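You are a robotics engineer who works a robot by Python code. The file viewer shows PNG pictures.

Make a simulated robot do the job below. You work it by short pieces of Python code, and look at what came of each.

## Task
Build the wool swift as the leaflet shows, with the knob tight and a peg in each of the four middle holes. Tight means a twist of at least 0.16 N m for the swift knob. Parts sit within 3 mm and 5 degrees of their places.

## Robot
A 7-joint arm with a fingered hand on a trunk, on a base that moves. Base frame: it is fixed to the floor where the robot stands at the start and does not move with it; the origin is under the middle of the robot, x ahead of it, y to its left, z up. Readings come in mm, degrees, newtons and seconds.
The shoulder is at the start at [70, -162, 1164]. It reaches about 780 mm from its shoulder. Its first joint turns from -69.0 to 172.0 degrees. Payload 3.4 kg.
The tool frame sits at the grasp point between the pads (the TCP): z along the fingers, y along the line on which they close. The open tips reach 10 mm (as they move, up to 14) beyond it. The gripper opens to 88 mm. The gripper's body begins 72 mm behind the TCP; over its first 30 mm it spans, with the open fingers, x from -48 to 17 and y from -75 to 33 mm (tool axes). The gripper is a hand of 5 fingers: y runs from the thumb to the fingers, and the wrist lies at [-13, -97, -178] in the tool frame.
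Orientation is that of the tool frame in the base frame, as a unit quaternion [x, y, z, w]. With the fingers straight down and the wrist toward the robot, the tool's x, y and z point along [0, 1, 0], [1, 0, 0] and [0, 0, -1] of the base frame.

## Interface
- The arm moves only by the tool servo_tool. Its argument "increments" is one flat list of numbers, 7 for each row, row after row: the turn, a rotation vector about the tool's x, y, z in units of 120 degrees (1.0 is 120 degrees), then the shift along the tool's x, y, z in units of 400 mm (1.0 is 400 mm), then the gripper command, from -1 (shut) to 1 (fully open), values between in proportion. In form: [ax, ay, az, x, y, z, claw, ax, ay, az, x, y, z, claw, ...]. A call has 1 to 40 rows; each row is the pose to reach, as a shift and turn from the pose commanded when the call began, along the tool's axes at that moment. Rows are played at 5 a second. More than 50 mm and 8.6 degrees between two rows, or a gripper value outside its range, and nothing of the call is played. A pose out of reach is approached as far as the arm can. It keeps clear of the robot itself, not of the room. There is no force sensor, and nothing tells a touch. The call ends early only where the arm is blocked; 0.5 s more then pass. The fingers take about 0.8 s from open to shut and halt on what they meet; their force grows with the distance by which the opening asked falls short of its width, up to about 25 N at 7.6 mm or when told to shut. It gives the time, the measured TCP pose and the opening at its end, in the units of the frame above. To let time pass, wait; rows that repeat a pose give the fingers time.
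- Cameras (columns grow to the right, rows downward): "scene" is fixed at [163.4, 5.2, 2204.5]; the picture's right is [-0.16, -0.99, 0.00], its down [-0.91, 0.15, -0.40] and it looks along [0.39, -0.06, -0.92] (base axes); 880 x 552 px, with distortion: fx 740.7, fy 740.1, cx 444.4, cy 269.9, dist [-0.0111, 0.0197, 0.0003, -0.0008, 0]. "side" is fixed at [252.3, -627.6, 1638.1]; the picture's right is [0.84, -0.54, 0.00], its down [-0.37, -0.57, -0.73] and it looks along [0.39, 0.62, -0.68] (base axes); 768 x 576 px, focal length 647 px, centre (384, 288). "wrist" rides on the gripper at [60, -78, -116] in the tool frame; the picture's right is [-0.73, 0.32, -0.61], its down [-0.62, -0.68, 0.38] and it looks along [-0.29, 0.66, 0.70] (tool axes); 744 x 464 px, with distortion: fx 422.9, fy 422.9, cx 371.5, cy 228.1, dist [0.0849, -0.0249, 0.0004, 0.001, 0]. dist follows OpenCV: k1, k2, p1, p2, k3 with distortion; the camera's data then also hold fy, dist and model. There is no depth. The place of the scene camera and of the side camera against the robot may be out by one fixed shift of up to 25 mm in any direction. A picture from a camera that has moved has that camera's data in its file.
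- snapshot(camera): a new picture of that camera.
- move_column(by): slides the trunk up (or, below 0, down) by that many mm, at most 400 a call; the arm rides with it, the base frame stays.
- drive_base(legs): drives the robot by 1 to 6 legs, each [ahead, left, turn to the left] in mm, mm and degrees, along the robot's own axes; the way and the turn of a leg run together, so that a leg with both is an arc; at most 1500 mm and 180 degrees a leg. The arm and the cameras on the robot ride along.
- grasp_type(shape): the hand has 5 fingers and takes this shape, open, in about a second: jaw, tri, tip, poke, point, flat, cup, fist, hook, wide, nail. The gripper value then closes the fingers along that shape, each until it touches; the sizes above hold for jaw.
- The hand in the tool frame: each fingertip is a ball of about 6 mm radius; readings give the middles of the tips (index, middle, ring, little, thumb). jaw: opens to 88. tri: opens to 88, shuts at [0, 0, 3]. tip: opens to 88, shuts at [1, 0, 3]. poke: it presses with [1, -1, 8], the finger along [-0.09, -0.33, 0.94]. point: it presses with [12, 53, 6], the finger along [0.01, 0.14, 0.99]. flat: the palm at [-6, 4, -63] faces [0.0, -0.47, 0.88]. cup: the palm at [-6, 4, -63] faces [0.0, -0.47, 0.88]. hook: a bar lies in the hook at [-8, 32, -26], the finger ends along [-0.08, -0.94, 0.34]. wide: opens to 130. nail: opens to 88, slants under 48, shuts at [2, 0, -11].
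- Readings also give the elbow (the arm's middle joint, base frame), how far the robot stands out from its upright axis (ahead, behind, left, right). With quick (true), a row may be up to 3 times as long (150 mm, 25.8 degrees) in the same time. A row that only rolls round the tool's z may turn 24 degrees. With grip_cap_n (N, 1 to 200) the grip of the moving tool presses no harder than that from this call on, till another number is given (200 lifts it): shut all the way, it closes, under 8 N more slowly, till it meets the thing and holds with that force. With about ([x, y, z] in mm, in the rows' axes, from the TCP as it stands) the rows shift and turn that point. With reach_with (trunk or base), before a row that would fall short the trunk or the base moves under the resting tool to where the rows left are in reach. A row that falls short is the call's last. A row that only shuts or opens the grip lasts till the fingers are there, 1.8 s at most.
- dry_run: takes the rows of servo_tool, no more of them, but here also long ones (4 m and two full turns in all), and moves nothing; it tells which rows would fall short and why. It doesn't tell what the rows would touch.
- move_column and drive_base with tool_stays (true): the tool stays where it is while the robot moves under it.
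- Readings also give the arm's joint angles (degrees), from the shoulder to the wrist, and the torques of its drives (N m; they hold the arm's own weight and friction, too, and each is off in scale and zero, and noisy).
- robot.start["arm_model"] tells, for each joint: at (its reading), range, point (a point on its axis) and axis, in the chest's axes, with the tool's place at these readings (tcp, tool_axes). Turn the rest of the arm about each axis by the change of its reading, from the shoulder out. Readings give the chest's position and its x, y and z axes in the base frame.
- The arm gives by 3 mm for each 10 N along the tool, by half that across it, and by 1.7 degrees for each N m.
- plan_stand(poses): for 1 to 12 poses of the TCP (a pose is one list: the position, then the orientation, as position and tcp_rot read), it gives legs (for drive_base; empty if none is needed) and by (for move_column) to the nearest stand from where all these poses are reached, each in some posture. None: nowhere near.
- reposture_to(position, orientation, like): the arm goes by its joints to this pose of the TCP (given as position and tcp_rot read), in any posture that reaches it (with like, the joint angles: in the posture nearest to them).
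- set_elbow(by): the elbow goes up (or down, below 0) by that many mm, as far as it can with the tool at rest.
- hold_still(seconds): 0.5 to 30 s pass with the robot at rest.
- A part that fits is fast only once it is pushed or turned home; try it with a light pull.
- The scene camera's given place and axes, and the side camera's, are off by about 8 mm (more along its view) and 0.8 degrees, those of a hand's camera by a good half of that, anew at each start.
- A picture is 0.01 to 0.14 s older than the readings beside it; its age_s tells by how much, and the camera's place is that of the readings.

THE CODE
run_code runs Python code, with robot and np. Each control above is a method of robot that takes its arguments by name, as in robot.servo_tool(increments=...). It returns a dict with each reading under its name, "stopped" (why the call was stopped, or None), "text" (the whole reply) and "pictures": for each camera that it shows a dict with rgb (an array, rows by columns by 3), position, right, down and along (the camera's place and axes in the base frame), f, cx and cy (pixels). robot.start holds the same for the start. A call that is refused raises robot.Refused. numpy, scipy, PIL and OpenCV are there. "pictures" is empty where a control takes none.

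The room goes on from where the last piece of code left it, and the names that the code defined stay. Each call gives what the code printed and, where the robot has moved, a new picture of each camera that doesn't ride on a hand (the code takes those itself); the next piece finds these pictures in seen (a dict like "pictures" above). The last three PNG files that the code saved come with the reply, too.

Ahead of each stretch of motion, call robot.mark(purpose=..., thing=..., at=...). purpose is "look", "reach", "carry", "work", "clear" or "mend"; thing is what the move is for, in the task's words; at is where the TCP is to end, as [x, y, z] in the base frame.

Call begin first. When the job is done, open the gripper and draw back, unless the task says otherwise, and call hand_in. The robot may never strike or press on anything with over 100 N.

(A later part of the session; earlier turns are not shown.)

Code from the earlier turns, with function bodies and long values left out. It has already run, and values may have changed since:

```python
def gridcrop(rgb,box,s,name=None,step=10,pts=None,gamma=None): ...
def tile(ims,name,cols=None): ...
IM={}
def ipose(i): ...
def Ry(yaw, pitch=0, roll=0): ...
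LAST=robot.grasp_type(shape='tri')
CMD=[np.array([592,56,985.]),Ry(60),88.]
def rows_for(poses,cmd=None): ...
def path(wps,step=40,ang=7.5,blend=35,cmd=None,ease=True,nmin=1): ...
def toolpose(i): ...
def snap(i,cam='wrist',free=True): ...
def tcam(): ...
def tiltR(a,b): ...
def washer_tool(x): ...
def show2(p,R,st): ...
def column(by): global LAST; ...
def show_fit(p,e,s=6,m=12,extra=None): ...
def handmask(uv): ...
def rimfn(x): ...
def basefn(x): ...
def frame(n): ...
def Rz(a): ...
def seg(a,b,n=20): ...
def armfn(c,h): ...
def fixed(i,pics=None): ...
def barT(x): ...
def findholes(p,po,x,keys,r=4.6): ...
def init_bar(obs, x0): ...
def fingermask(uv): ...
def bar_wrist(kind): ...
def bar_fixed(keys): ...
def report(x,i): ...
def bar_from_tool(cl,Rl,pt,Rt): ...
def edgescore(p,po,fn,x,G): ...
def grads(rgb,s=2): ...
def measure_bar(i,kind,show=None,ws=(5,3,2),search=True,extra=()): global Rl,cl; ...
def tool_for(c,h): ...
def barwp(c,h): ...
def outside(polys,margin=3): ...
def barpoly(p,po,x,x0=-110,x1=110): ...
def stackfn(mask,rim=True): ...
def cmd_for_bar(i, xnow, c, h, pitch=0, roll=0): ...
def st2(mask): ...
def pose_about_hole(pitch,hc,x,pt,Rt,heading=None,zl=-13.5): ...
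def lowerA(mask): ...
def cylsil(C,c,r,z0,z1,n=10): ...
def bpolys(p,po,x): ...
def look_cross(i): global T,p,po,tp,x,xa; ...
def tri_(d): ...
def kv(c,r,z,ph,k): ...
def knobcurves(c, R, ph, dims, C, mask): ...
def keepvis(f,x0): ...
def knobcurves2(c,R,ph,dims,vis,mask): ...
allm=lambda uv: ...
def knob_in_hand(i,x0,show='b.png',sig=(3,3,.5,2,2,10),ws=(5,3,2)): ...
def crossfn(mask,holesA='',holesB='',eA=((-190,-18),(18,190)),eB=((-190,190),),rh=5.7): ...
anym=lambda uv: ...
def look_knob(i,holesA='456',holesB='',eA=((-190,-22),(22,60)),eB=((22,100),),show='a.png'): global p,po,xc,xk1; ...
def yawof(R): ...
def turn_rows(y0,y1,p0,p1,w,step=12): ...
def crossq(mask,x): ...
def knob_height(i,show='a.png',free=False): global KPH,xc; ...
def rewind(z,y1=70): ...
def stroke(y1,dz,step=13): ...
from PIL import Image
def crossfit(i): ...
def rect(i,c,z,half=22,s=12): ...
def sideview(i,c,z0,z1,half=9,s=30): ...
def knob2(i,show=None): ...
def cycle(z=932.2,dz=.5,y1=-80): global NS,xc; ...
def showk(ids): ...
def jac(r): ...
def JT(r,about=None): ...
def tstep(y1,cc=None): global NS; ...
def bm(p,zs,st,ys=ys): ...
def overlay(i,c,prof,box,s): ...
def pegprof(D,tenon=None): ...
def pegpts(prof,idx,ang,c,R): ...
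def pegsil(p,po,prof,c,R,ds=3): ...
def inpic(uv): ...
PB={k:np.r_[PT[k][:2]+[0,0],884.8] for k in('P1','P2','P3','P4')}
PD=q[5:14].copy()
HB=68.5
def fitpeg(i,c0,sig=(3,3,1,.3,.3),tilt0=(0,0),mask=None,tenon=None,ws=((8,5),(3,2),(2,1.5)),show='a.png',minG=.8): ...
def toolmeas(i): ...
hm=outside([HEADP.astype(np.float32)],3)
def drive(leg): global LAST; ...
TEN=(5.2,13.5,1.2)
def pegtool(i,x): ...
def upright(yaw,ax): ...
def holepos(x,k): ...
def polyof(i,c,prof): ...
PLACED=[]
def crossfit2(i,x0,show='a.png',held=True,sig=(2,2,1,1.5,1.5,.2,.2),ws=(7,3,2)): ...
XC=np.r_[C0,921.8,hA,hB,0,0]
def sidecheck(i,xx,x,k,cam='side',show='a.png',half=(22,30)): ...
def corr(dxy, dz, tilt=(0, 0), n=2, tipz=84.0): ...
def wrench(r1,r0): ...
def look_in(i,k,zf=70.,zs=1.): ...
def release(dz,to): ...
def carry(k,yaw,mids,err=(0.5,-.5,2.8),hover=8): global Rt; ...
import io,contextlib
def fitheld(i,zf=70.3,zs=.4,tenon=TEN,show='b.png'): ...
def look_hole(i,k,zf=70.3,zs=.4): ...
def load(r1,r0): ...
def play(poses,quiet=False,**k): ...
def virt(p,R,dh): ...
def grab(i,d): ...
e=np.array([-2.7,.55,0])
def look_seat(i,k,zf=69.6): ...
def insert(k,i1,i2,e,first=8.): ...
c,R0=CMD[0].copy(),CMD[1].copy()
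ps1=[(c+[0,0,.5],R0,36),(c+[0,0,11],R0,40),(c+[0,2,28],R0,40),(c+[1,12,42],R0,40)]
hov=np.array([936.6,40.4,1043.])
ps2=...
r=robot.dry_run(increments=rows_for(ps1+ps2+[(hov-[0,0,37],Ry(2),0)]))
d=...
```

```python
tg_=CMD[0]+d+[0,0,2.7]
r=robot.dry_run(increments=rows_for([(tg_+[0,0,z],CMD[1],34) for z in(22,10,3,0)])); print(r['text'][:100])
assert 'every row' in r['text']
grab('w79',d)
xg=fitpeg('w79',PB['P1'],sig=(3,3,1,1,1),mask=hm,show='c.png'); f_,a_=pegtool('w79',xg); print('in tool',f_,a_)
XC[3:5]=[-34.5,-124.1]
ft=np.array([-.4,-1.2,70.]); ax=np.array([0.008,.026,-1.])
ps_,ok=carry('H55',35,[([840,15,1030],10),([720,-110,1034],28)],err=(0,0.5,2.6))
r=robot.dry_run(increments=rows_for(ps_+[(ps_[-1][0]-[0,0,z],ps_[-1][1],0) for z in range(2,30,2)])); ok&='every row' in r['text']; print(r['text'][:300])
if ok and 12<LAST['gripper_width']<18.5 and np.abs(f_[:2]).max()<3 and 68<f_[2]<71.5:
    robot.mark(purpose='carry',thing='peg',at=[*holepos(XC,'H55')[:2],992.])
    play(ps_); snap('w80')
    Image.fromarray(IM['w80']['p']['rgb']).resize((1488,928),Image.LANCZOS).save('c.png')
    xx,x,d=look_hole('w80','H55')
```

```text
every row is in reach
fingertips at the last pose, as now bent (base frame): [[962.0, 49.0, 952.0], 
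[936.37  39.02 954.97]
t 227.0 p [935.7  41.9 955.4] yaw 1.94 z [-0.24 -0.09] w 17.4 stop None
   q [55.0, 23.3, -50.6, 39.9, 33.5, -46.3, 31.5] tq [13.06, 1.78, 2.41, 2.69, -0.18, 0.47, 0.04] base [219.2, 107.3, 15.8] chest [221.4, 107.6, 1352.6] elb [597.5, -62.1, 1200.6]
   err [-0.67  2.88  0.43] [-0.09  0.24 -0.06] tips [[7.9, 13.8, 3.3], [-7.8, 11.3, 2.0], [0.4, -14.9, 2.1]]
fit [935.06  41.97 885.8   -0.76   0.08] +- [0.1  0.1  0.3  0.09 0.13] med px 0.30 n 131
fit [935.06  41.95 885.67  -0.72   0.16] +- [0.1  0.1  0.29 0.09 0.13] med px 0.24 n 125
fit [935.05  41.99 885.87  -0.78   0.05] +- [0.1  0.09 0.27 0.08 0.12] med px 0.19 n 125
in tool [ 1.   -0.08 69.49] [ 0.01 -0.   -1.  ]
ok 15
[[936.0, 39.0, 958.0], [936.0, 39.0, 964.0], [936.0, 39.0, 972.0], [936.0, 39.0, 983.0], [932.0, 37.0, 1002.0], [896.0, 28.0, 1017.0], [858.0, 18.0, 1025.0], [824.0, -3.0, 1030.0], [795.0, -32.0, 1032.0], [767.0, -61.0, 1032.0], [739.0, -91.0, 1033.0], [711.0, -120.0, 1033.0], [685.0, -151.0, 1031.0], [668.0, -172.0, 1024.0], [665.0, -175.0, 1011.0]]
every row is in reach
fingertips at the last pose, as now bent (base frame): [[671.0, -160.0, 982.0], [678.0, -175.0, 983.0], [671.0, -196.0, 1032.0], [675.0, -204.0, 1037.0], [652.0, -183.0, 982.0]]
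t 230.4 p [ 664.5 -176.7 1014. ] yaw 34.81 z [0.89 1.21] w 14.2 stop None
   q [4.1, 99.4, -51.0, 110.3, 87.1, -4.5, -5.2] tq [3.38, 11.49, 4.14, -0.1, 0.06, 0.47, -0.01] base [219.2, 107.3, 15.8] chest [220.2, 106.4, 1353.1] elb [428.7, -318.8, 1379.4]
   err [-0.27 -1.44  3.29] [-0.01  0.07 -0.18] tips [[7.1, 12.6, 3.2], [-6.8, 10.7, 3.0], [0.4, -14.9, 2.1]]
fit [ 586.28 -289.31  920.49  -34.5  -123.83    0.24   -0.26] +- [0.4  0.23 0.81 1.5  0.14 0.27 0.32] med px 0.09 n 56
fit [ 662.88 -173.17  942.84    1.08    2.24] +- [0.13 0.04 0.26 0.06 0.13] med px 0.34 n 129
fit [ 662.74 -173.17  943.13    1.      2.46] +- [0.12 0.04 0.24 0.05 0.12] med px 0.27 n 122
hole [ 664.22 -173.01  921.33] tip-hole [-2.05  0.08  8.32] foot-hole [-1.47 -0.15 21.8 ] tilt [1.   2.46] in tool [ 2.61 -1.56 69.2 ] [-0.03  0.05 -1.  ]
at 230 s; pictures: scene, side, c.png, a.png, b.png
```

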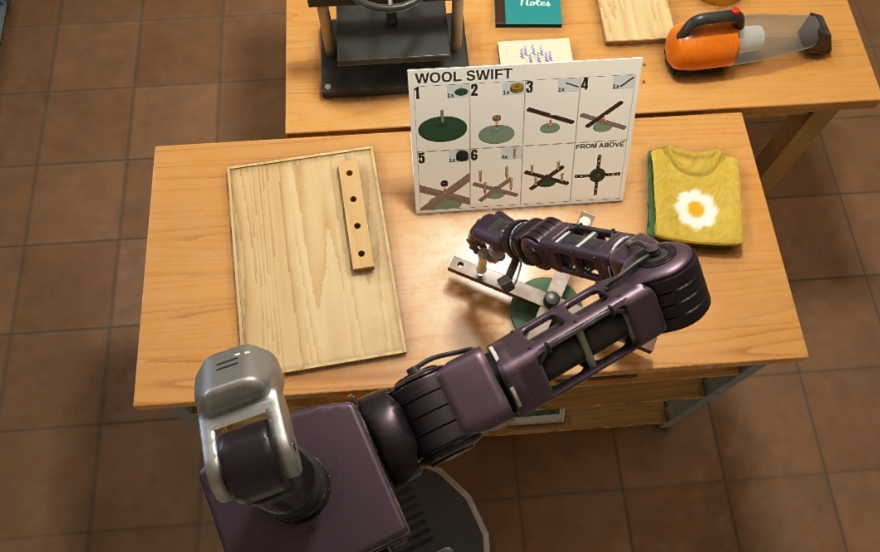

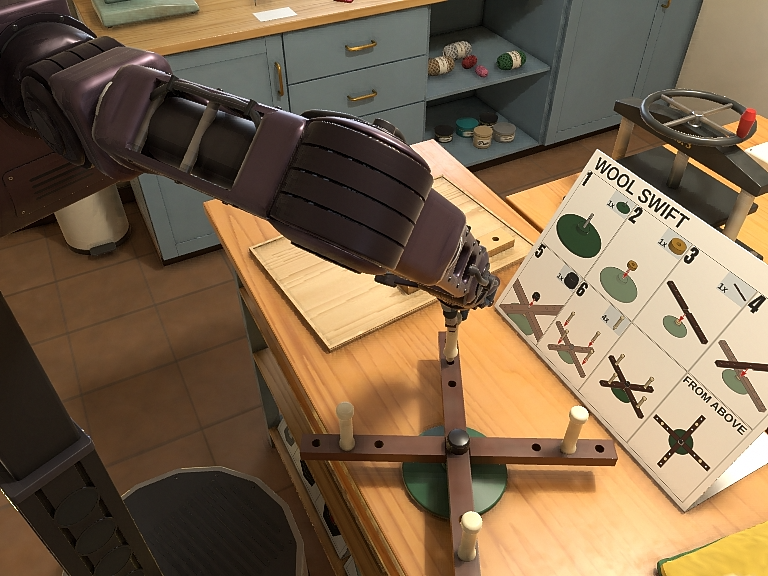

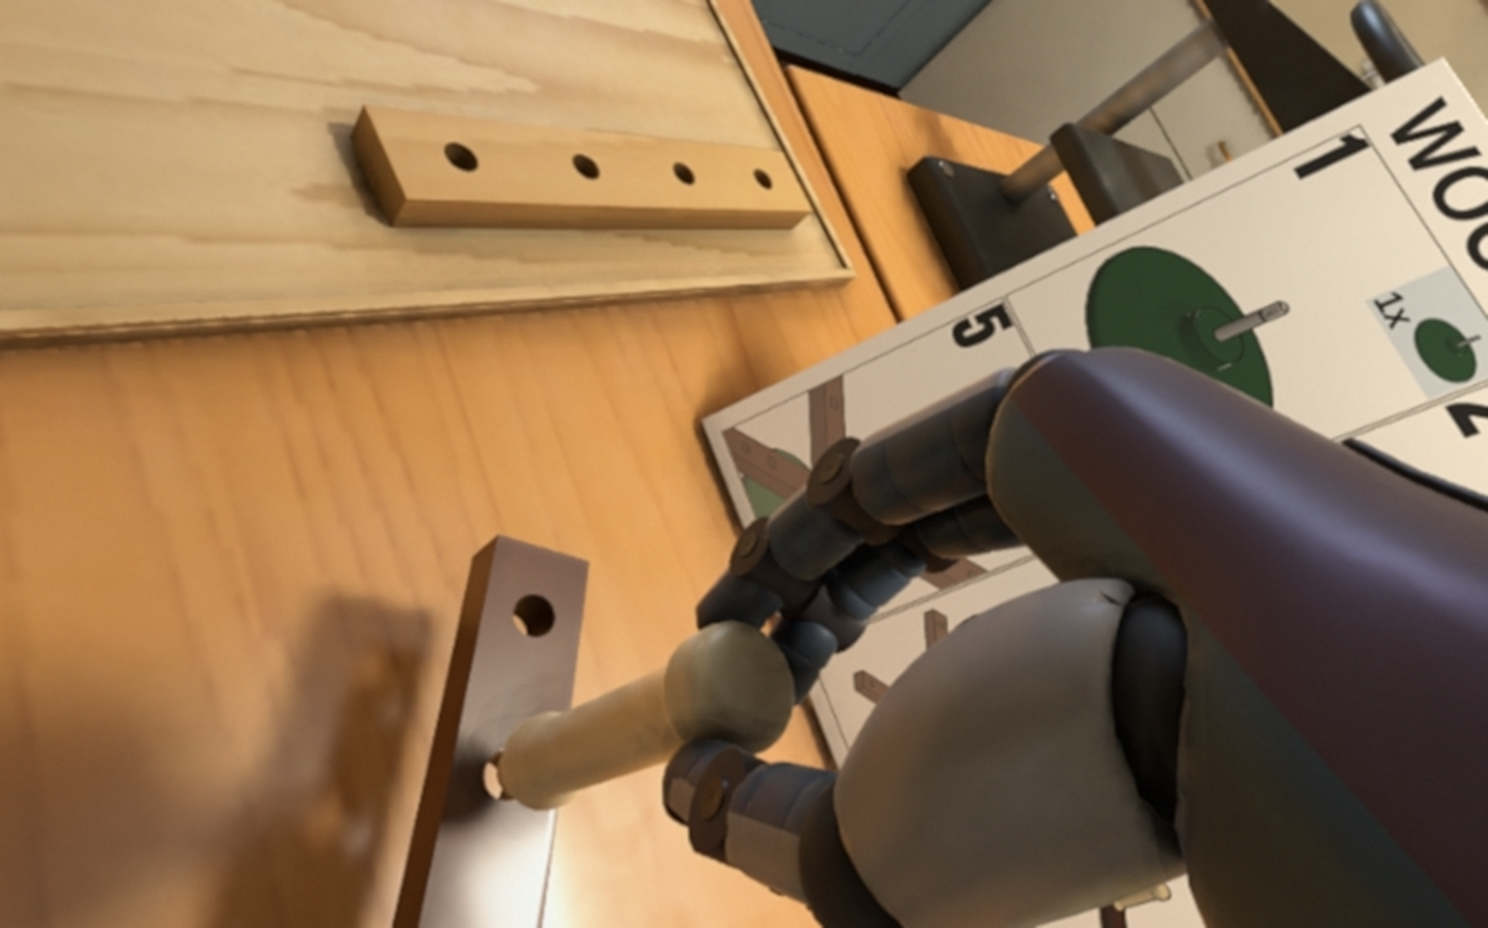

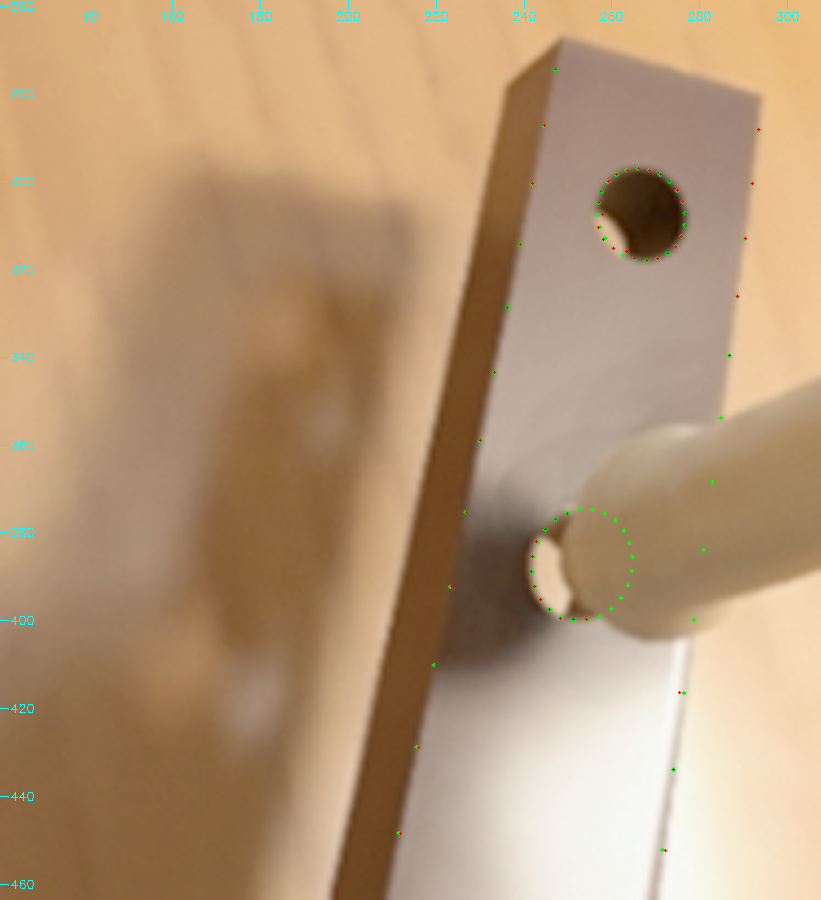

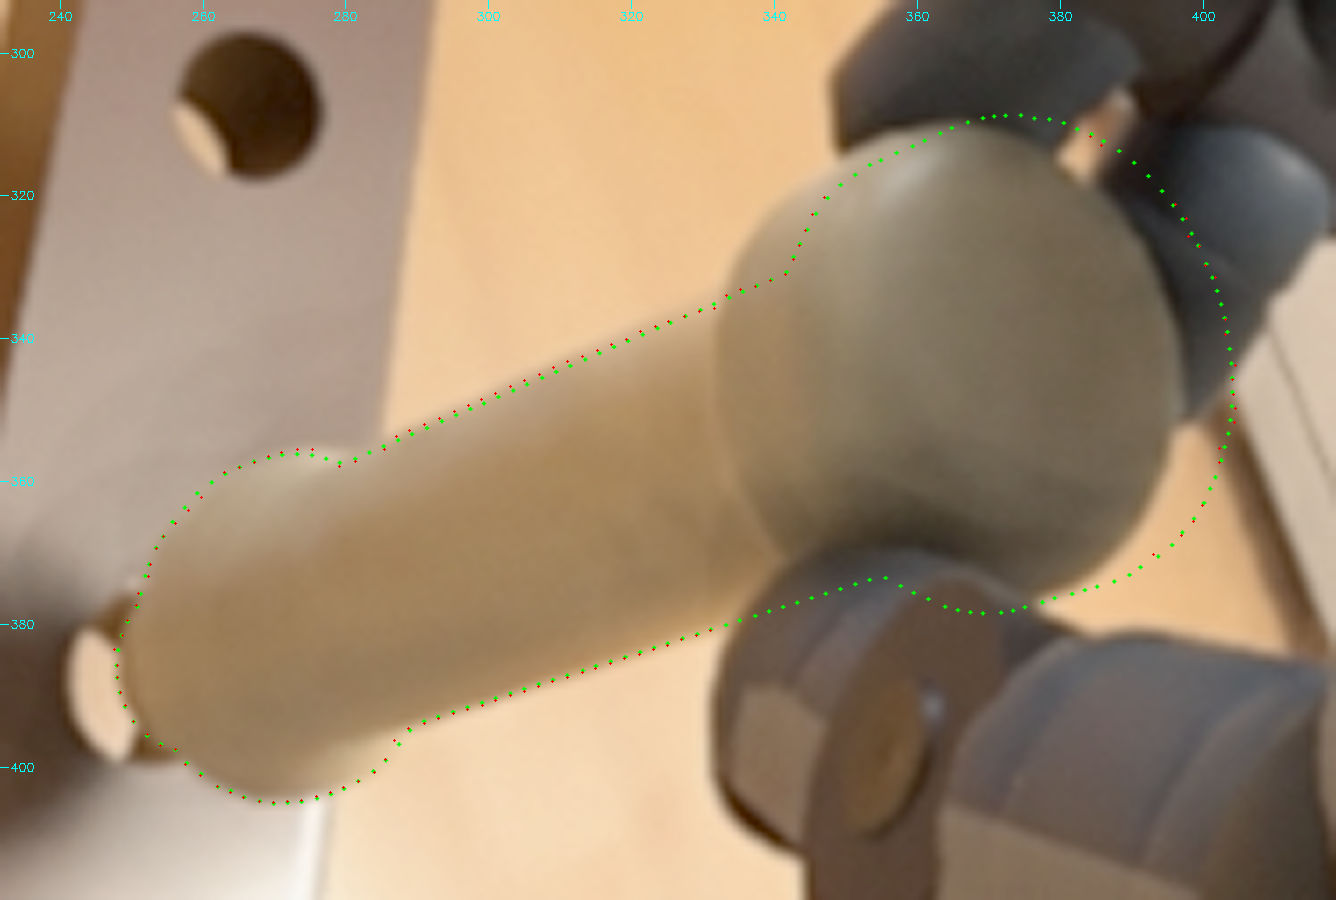

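```python
HD=np.array([2.4,-1.0])
def fitheld(i,zf=70.3,zs=.4,tenon=TEN,show='b.png'):
    p,R=toolpose(i); P=IM[i]['p']; po=ipose(i); G=grads(P['rgb'],1.0); prof=pegprof(PD,tenon); cand=[]
    mk=lambda uv:inpic(uv)&hm(uv)
    for s in np.arange(-3,3.1,1.):
        f=np.r_[HD+[s*.72,s*.69],zf]; hd=np.r_[HD,zf-HB]; a=R@(hd-f); a/=np.linalg.norm(a)
        with contextlib.redirect_stdout(io.StringIO()):
            x=fitpeg(i,p+R@f,sig=(2,2,zs,2,2),tilt0=np.degrees([-a[1],a[0]]),mask=hm,tenon=tenon,ws=((4,3),(2,1.5)),show=None)
        I,A=pegsil(P,po,prof,x[:3],tiltR(x[3],x[4]),ds=2)
        cand.append((edgescore(P,po,lambda _:[(pegpts(prof,I,A,x[:3],tiltR(x[3],x[4])),{'mask':mk})],None,G),x))
    x=max(cand,key=lambda c:c[0])[1]
    return fitpeg(i,np.r_[x[:2],(p+R@[0,0,zf])[2]],sig=(2,2,zs,2,2),tilt0=x[3:],mask=hm,tenon=tenon,ws=((2.5,2),(2,1.5)),show=show)
xx,x,d=look_hole('w80','H55',zs=.8)
fixed('f80'); sidecheck('f80',xx,x,'H55',half=(22,28),show='c.png')
tile([gridcrop(IM[i]['p']['rgb'],(240,290,430,420),3.6,gamma=.8,step=20) for i in('w79','w80')],'a.png')
```

```text
fit [ 586.28 -289.31  920.49  -34.5  -123.83    0.24   -0.26] +- [0.4  0.23 0.81 1.5  0.14 0.27 0.32] med px 0.09 n 56
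fit [ 662.75 -173.12  942.69    0.47   -0.3 ] +- [0.16 0.05 0.3  0.06 0.14] med px 0.36 n 128
fit [ 662.75 -173.16  942.5     0.39   -0.1 ] +- [0.15 0.05 0.28 0.06 0.13] med px 0.30 n 126
hole [ 664.22 -173.01  921.33] tip-hole [-1.44 -0.06  7.67] foot-hole [-1.46 -0.15 21.17] tilt [ 0.39 -0.1 ] in tool [ 2.61 -1.56 69.83] [ 0.    0.02 -1.  ]
side right axis [ 0.84 -0.55 -0.  ] mm/px 1.4476681508303308
at 230 s; pictures: b.png, c.png, a.png
```

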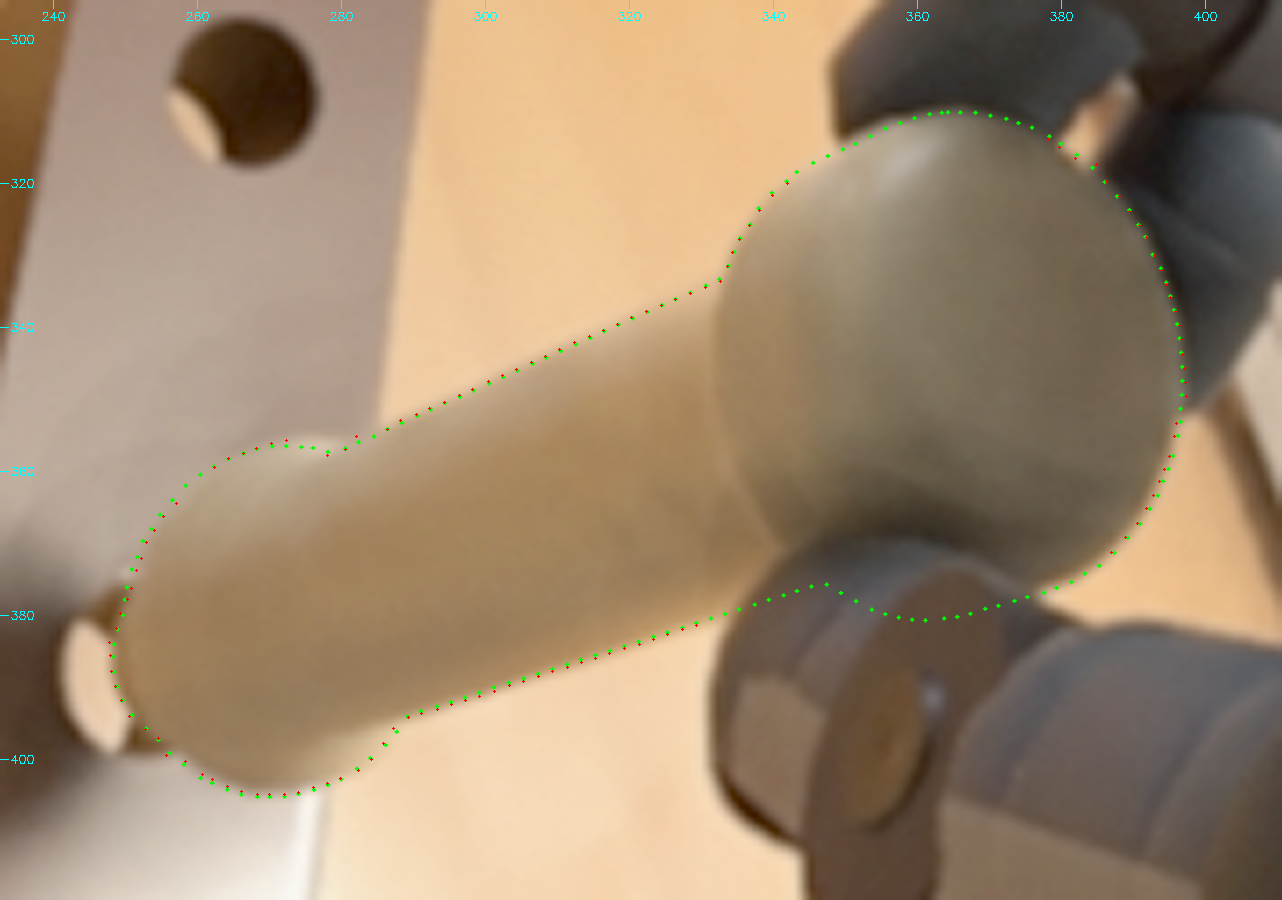

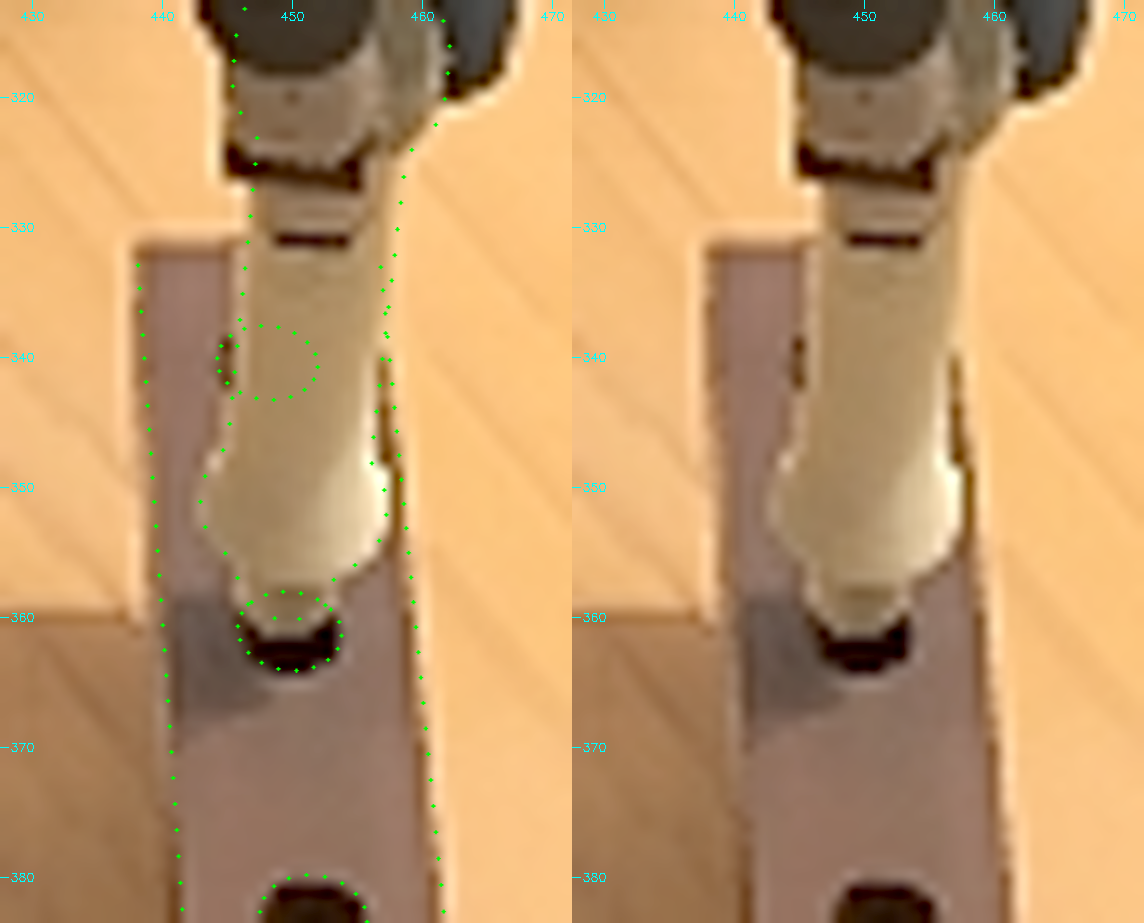

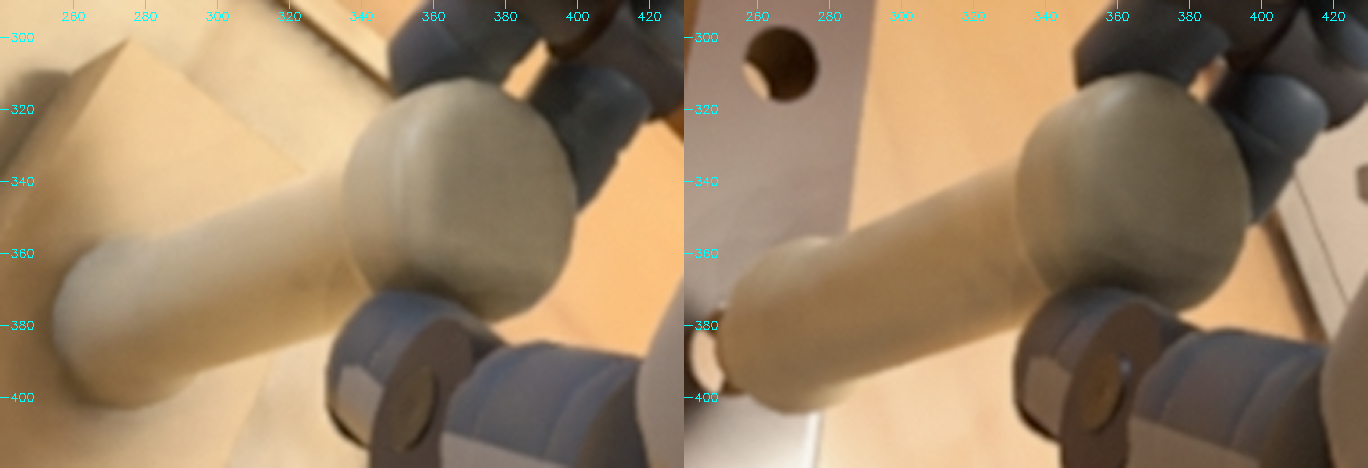

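```python
ft,ax=pegtool('w80',x)
play(corr([1.15,.1],-4.8,(0,0),n=2)); snap('w81')
xx,x,d=look_hole('w81','H55',zs=.6)
if np.linalg.norm(d[:2])<1.5 and d[2]>.8:
    insert('H55','w82','w83',-(d[:2]+[.25,0])*.9,first=max(8,d[2]+5))
```

```text
t 231.1 p [ 664.6 -174.9 1008.5] yaw 35.07 z [0.84 1.37] w 14.2 stop None
   q [4.0, 98.2, -50.7, 109.5, 87.3, -5.0, -6.0] tq [3.6, 11.55, 4.03, -0.13, -0.05, 0.48, 0.02] base [219.2, 107.3, 15.8] chest [220.1, 106.6, 1353.0] elb [427.8, -320.4, 1377.5]
   err [-1.32  0.26  2.59] [0.14 0.11 0.08] tips [[7.1, 12.6, 3.2], [-6.8, 10.7, 3.0], [0.4, -14.9, 2.1]]
fit [ 586.1  -289.24  920.82  -34.5  -123.88    0.26   -0.17] +- [0.43 0.29 0.82 1.5  0.16 0.28 0.32] med px 0.10 n 52
fit [ 662.3  -172.26  937.24    0.35    1.3 ] +- [0.13 0.05 0.25 0.06 0.12] med px 0.23 n 122
fit [ 662.27 -172.24  937.3     0.37    1.29] +- [0.13 0.04 0.24 0.06 0.12] med px 0.19 n 119
hole [ 664.15 -173.02  921.59] tip-hole [-2.18  0.87  2.22] foot-hole [-1.88  0.78 15.71] tilt [0.37 1.29] in tool [ 3.41 -2.69 69.97] [-0.01  0.04 -1.  ]
at 231 s; pictures: scene, side, a.png, b.png
```

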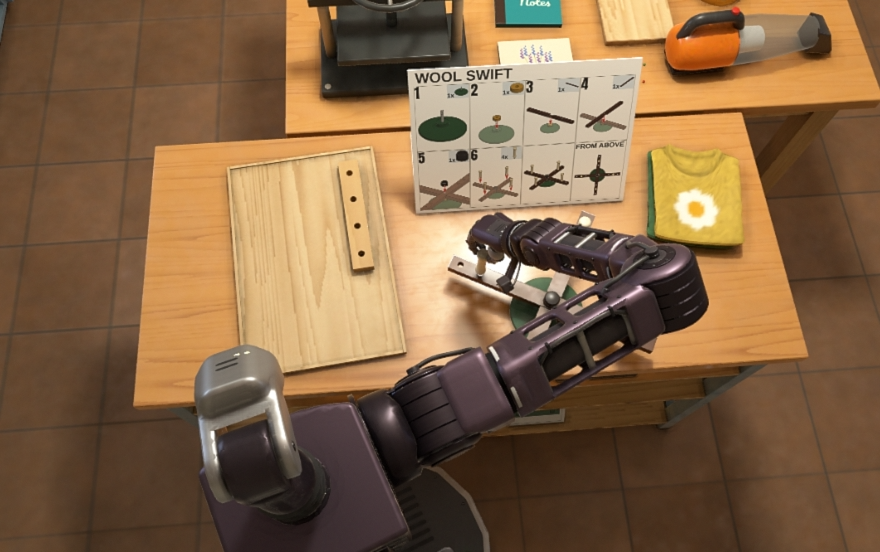

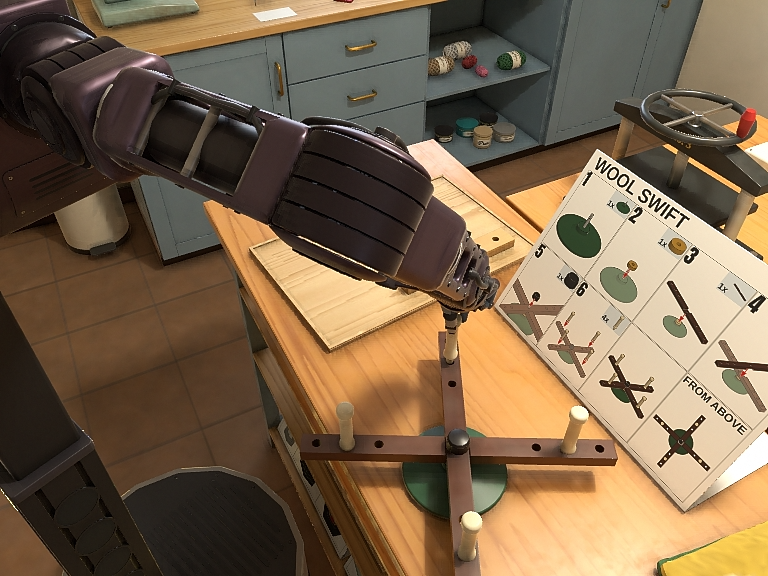

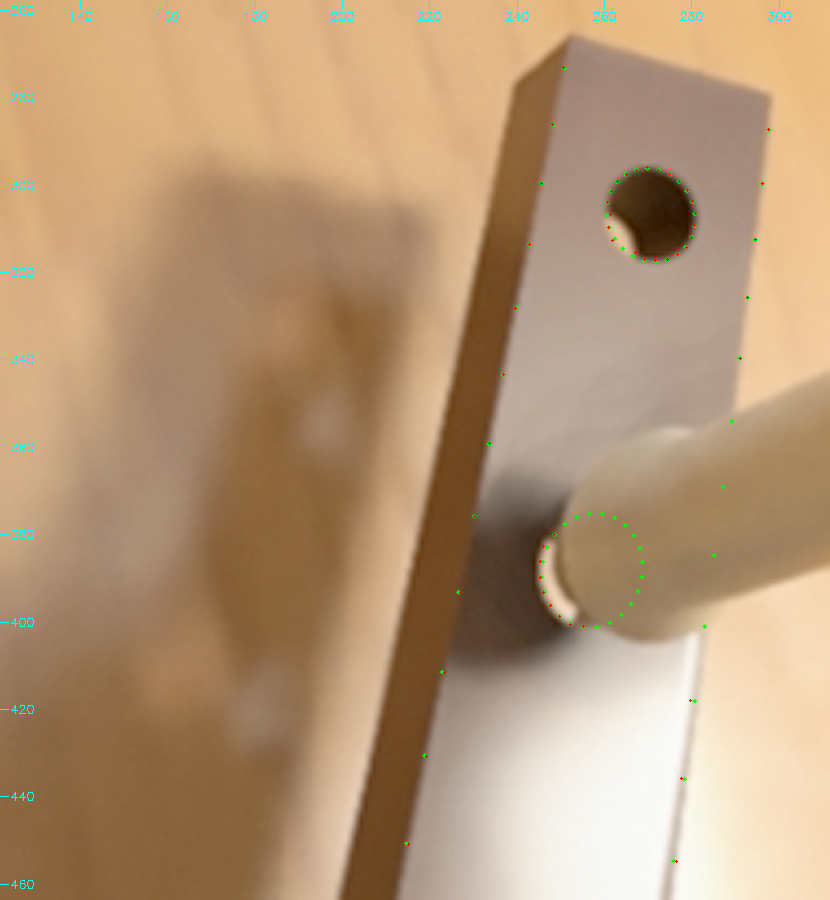

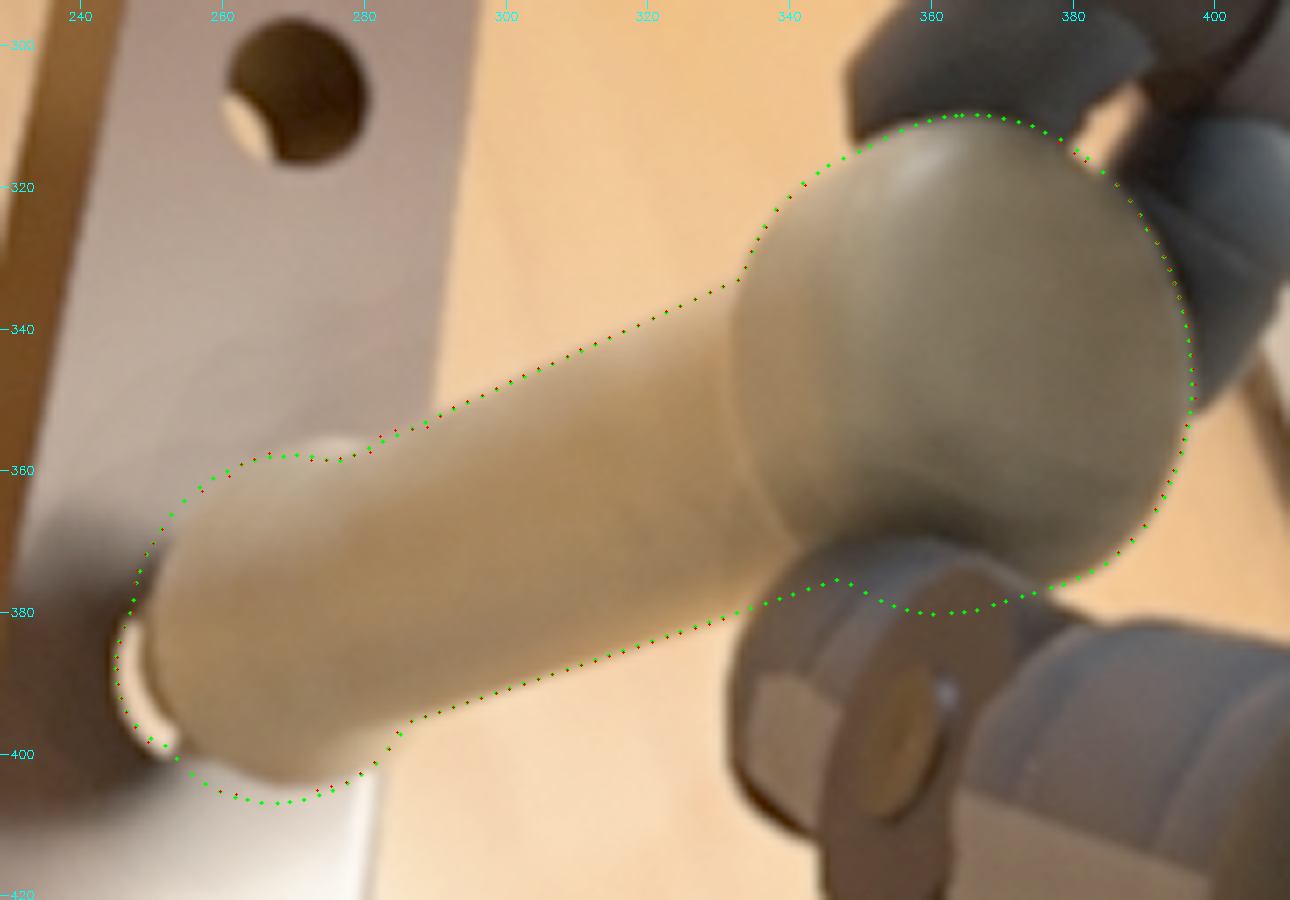

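```python
p,R=toolpose('w81'); a=R@ax
x=fitpeg('w81',p+R@ft,sig=(.5,.5,.3,.5,.5),tilt0=np.degrees([-a[1],a[0]]),mask=hm,tenon=TEN,ws=((1.5,1.2),),show='c.png')
h=holepos(xx,'H55'); d=x[:3]-tiltR(x[3],x[4])[:,2]*TEN[1]-h; print(d,p+R@(ft-ax*TEN[1])-h)
if np.linalg.norm(d[:2])<1.5 and d[2]>.8:
    insert('H55','w82','w83',-(d[:2]+[.3,0])*.9,first=max(8,d[2]+5))
```

```text
fit [ 663.56 -172.27  937.56    0.37   -0.06] +- [0.1  0.04 0.19 0.05 0.1 ] med px 0.20 n 118
[-0.58  0.84  2.47] [-0.49  0.87  2.37]
t 232.1 p [ 665.2 -175.5  998.8] yaw 35.07 z [0.74 1.17] w 14.2 stop None
   q [4.0, 96.7, -51.0, 108.4, 84.3, -5.0, -4.0] tq [3.35, 11.61, 3.54, -0.1, 0.01, 0.62, 0.0] base [219.2, 107.3, 15.8] chest [220.2, 106.6, 1353.0] elb [429.5, -320.7, 1367.6]
   err [-0.98  0.41  0.89] [-0.06  0.22  0.08] tips [[7.1, 12.6, 3.2], [-6.8, 10.7, 3.0], [0.4, -14.9, 2.1]]
fit [ 586.47 -289.96  921.57  -34.5  -123.79   -0.29   -0.22] +- [0.62 0.51 1.29 1.5  0.24 0.66 0.6 ] med px 0.07 n 39
fit [ 664.08 -173.11  929.14    0.23   -0.55] +- [0.13 0.05 0.29 0.06 0.15] med px 0.30 n 129
fit [ 664.09 -173.12  929.1     0.23   -0.51] +- [0.12 0.04 0.26 0.06 0.13] med px 0.25 n 125
foot-hole [-0.23  0.48  7.82] tilt [ 0.23 -0.51] hole in tool [ 1.97 -1.84 77.12]
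load [ 0.26  0.24 -0.02]
t 233.1 p [ 665.9 -175.6  992.3] yaw 35.07 z [0.74 1.17] w 14.2 stop None
   q [4.1, 95.0, -51.3, 107.3, 81.6, -5.2, -2.4] tq [3.66, 11.35, 3.9, -0.01, 0.09, 0.45, -0.03] base [219.2, 107.3, 15.8] chest [220.1, 106.7, 1353.0] elb [428.2, -322.3, 1360.3]
   err [-0.28  0.31  3.51] [-0.06  0.22  0.08] tips [[7.1, 12.6, 3.2], [-6.8, 10.7, 3.0], [0.4, -14.9, 2.1]]
load [-0.08  0.13 -0.28]
fit [ 587.06 -290.66  922.04  -34.5  -123.37   -0.17    0.04] +- [0.63 0.5  1.26 1.5  0.23 0.63 0.58] med px 0.06 n 44
fit [ 663.84 -172.98  922.5    -0.05   -0.35] +- [0.13 0.05 0.28 0.06 0.15] med px 0.35 n 128
fit [ 663.83 -173.    922.48   -0.05   -0.34] +- [0.12 0.04 0.26 0.05 0.13] med px 0.28 n 127
foot-hole [-0.24  0.74  0.83] tilt [-0.05 -0.34] hole in tool [ 1.52 -1.89 70.24]
at 233 s; pictures: scene, side, c.png, a.png, b.png
```

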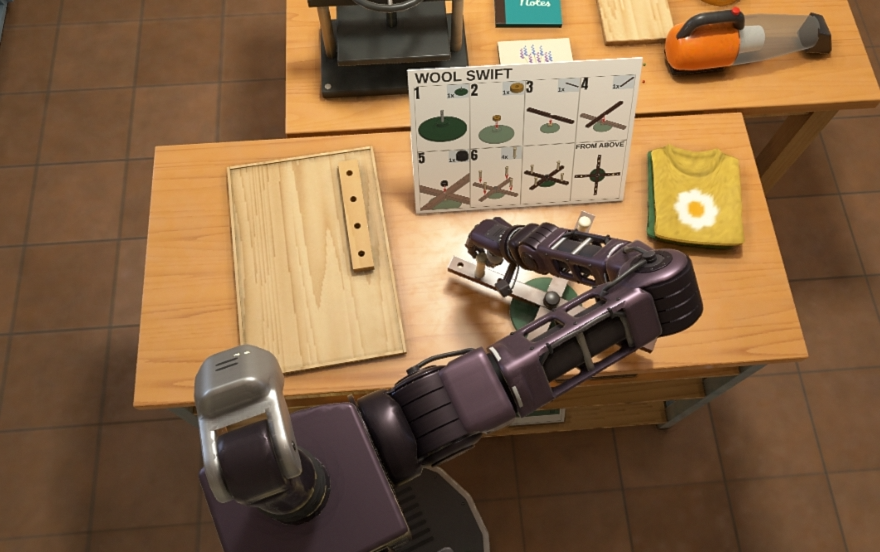

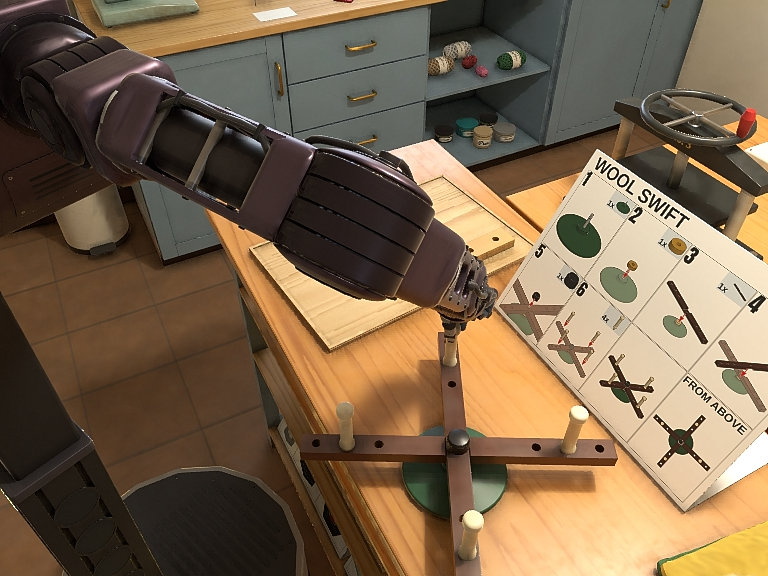

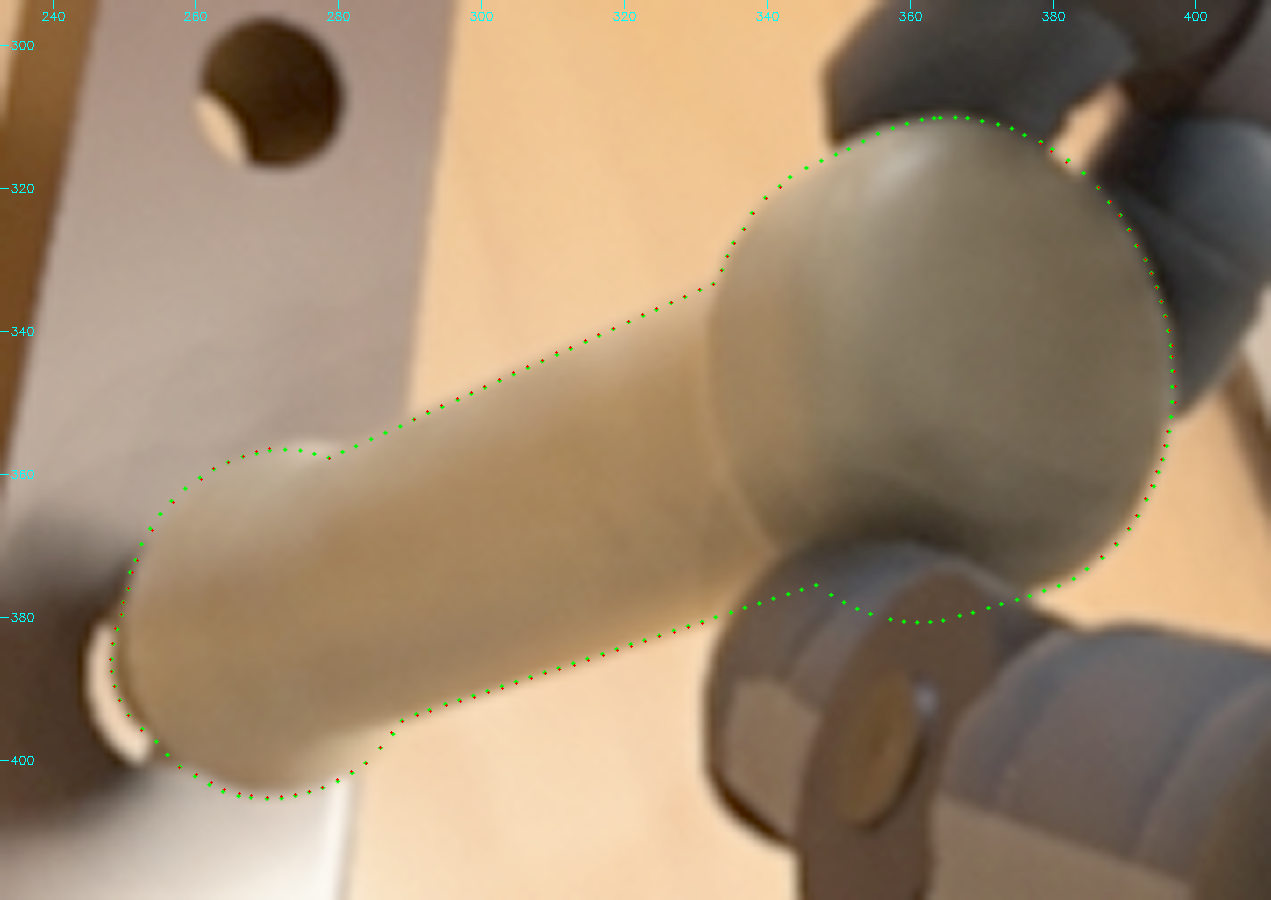

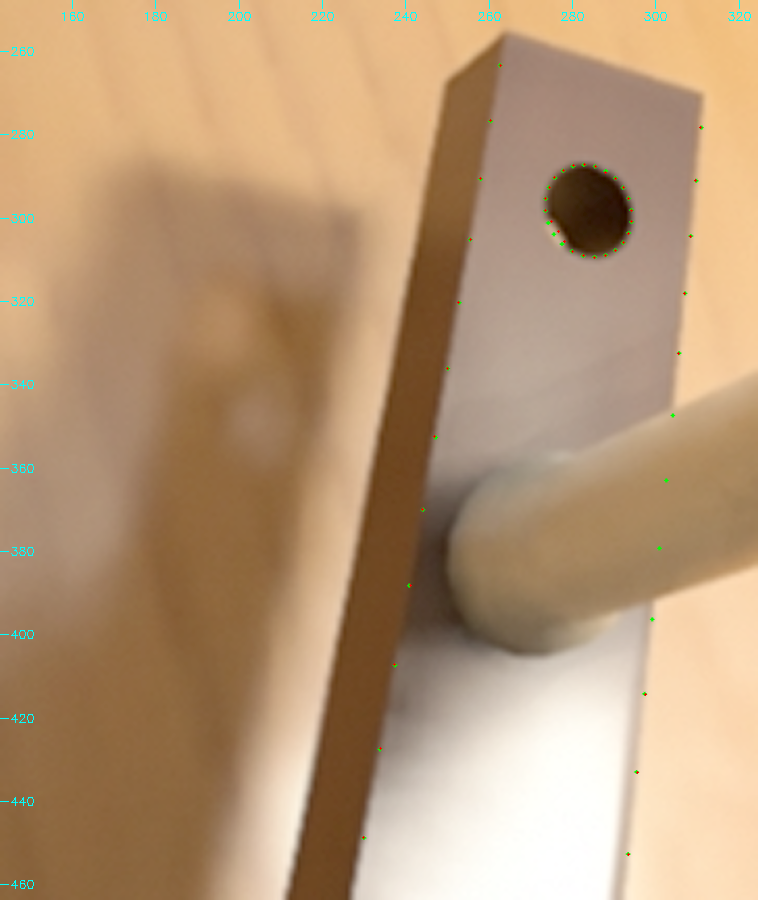

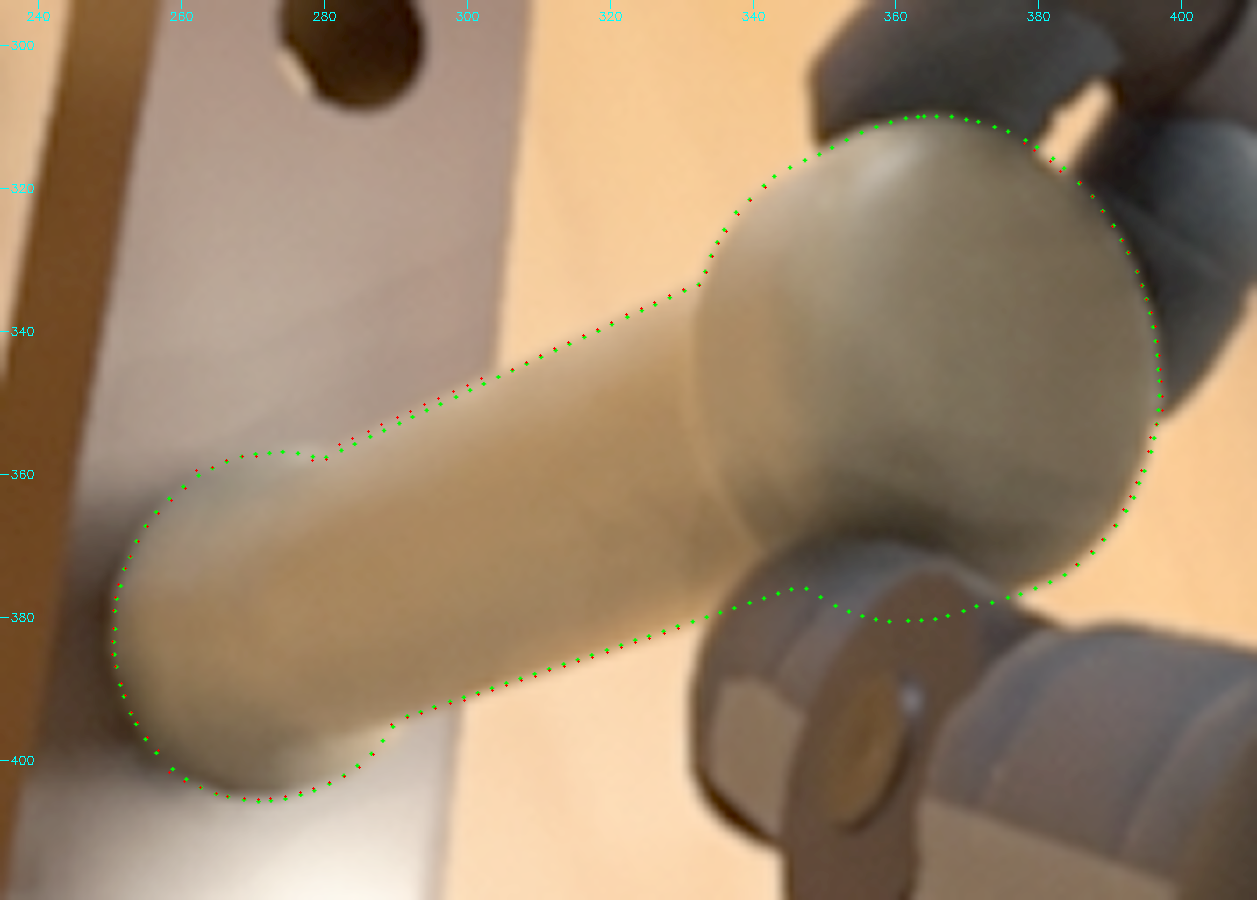

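```python
PLACED.append('H55')
c,R0=CMD[0].copy(),CMD[1].copy()
ps1=[(c+[0,0,.5],R0,38),(c+[0,0,11],R0,42),(c+[0,1,28],R0,42),(c+[0,8,44],R0,42)]
ps2=path([(np.array([675,-90,1075.]),Ry(28),60),(np.array([690,110,1090.]),Ry(25),80)],step=45,blend=50,cmd=ps1[-1])
r=robot.dry_run(increments=rows_for(ps1+ps2)); print(r['text'][:200])
if 'every row' in r['text']:
    robot.mark(purpose='clear',thing='peg',at=[690,110,1090.]); play(ps1); snap('w84')
    if LAST['stopped'] is None: play(ps2); snap('w85')
    Image.fromarray(IM['w84']['p']['rgb']).resize((1116,696),Image.LANCZOS).save('b.png')
```

```text
every row is in reach
fingertips at the last pose, as now bent (base frame): [[698.0, 123.0, 1088.0], [702.0, 109.0, 1088.0], [695.0, 91.0, 1146.0], [698.0, 81.0, 1150.0], [676.0, 105.0, 1089.0]]
t 235.2 p [ 664.6 -164.6 1034.9] yaw 35.07 z [0.74 1.17] w 41.2 stop None
   q [7.7, 101.6, -51.4, 114.0, 78.3, -7.4, 5.7] tq [3.3, 12.06, 4.05, 0.38, 0.1, 0.61, -0.02] base [219.2, 107.3, 15.8] chest [220.0, 106.8, 1353.0] elb [422.8, -320.3, 1396.1]
   err [-1.58  3.31  2.11] [-0.06  0.22  0.08] tips [[7.3, 26.9, 2.4], [-7.2, 27.3, 3.0], [-1.1, -28.3, 2.0]]
t 237.4 p [ 689.4  111.4 1090.6] yaw 25.16 z [-0.19  0.12] w 79.7 stop None
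   q [54.0, 51.6, -65.7, 128.5, 37.9, -80.7, 61.1] tq [8.17, 3.45, 4.83, 1.94, -0.35, 0.38, -0.04] base [219.2, 107.3, 15.8] chest [220.5, 107.7, 1352.4] elb [564.2, -201.1, 1236.2]
   err [-0.6  1.4  0.6] [0.12 0.19 0.16] tips [[8.6, 45.9, 4.1], [-7.0, 45.9, 3.5], [-0.2, -46.7, 1.9]]
at 237 s; pictures: scene, side, b.png
```

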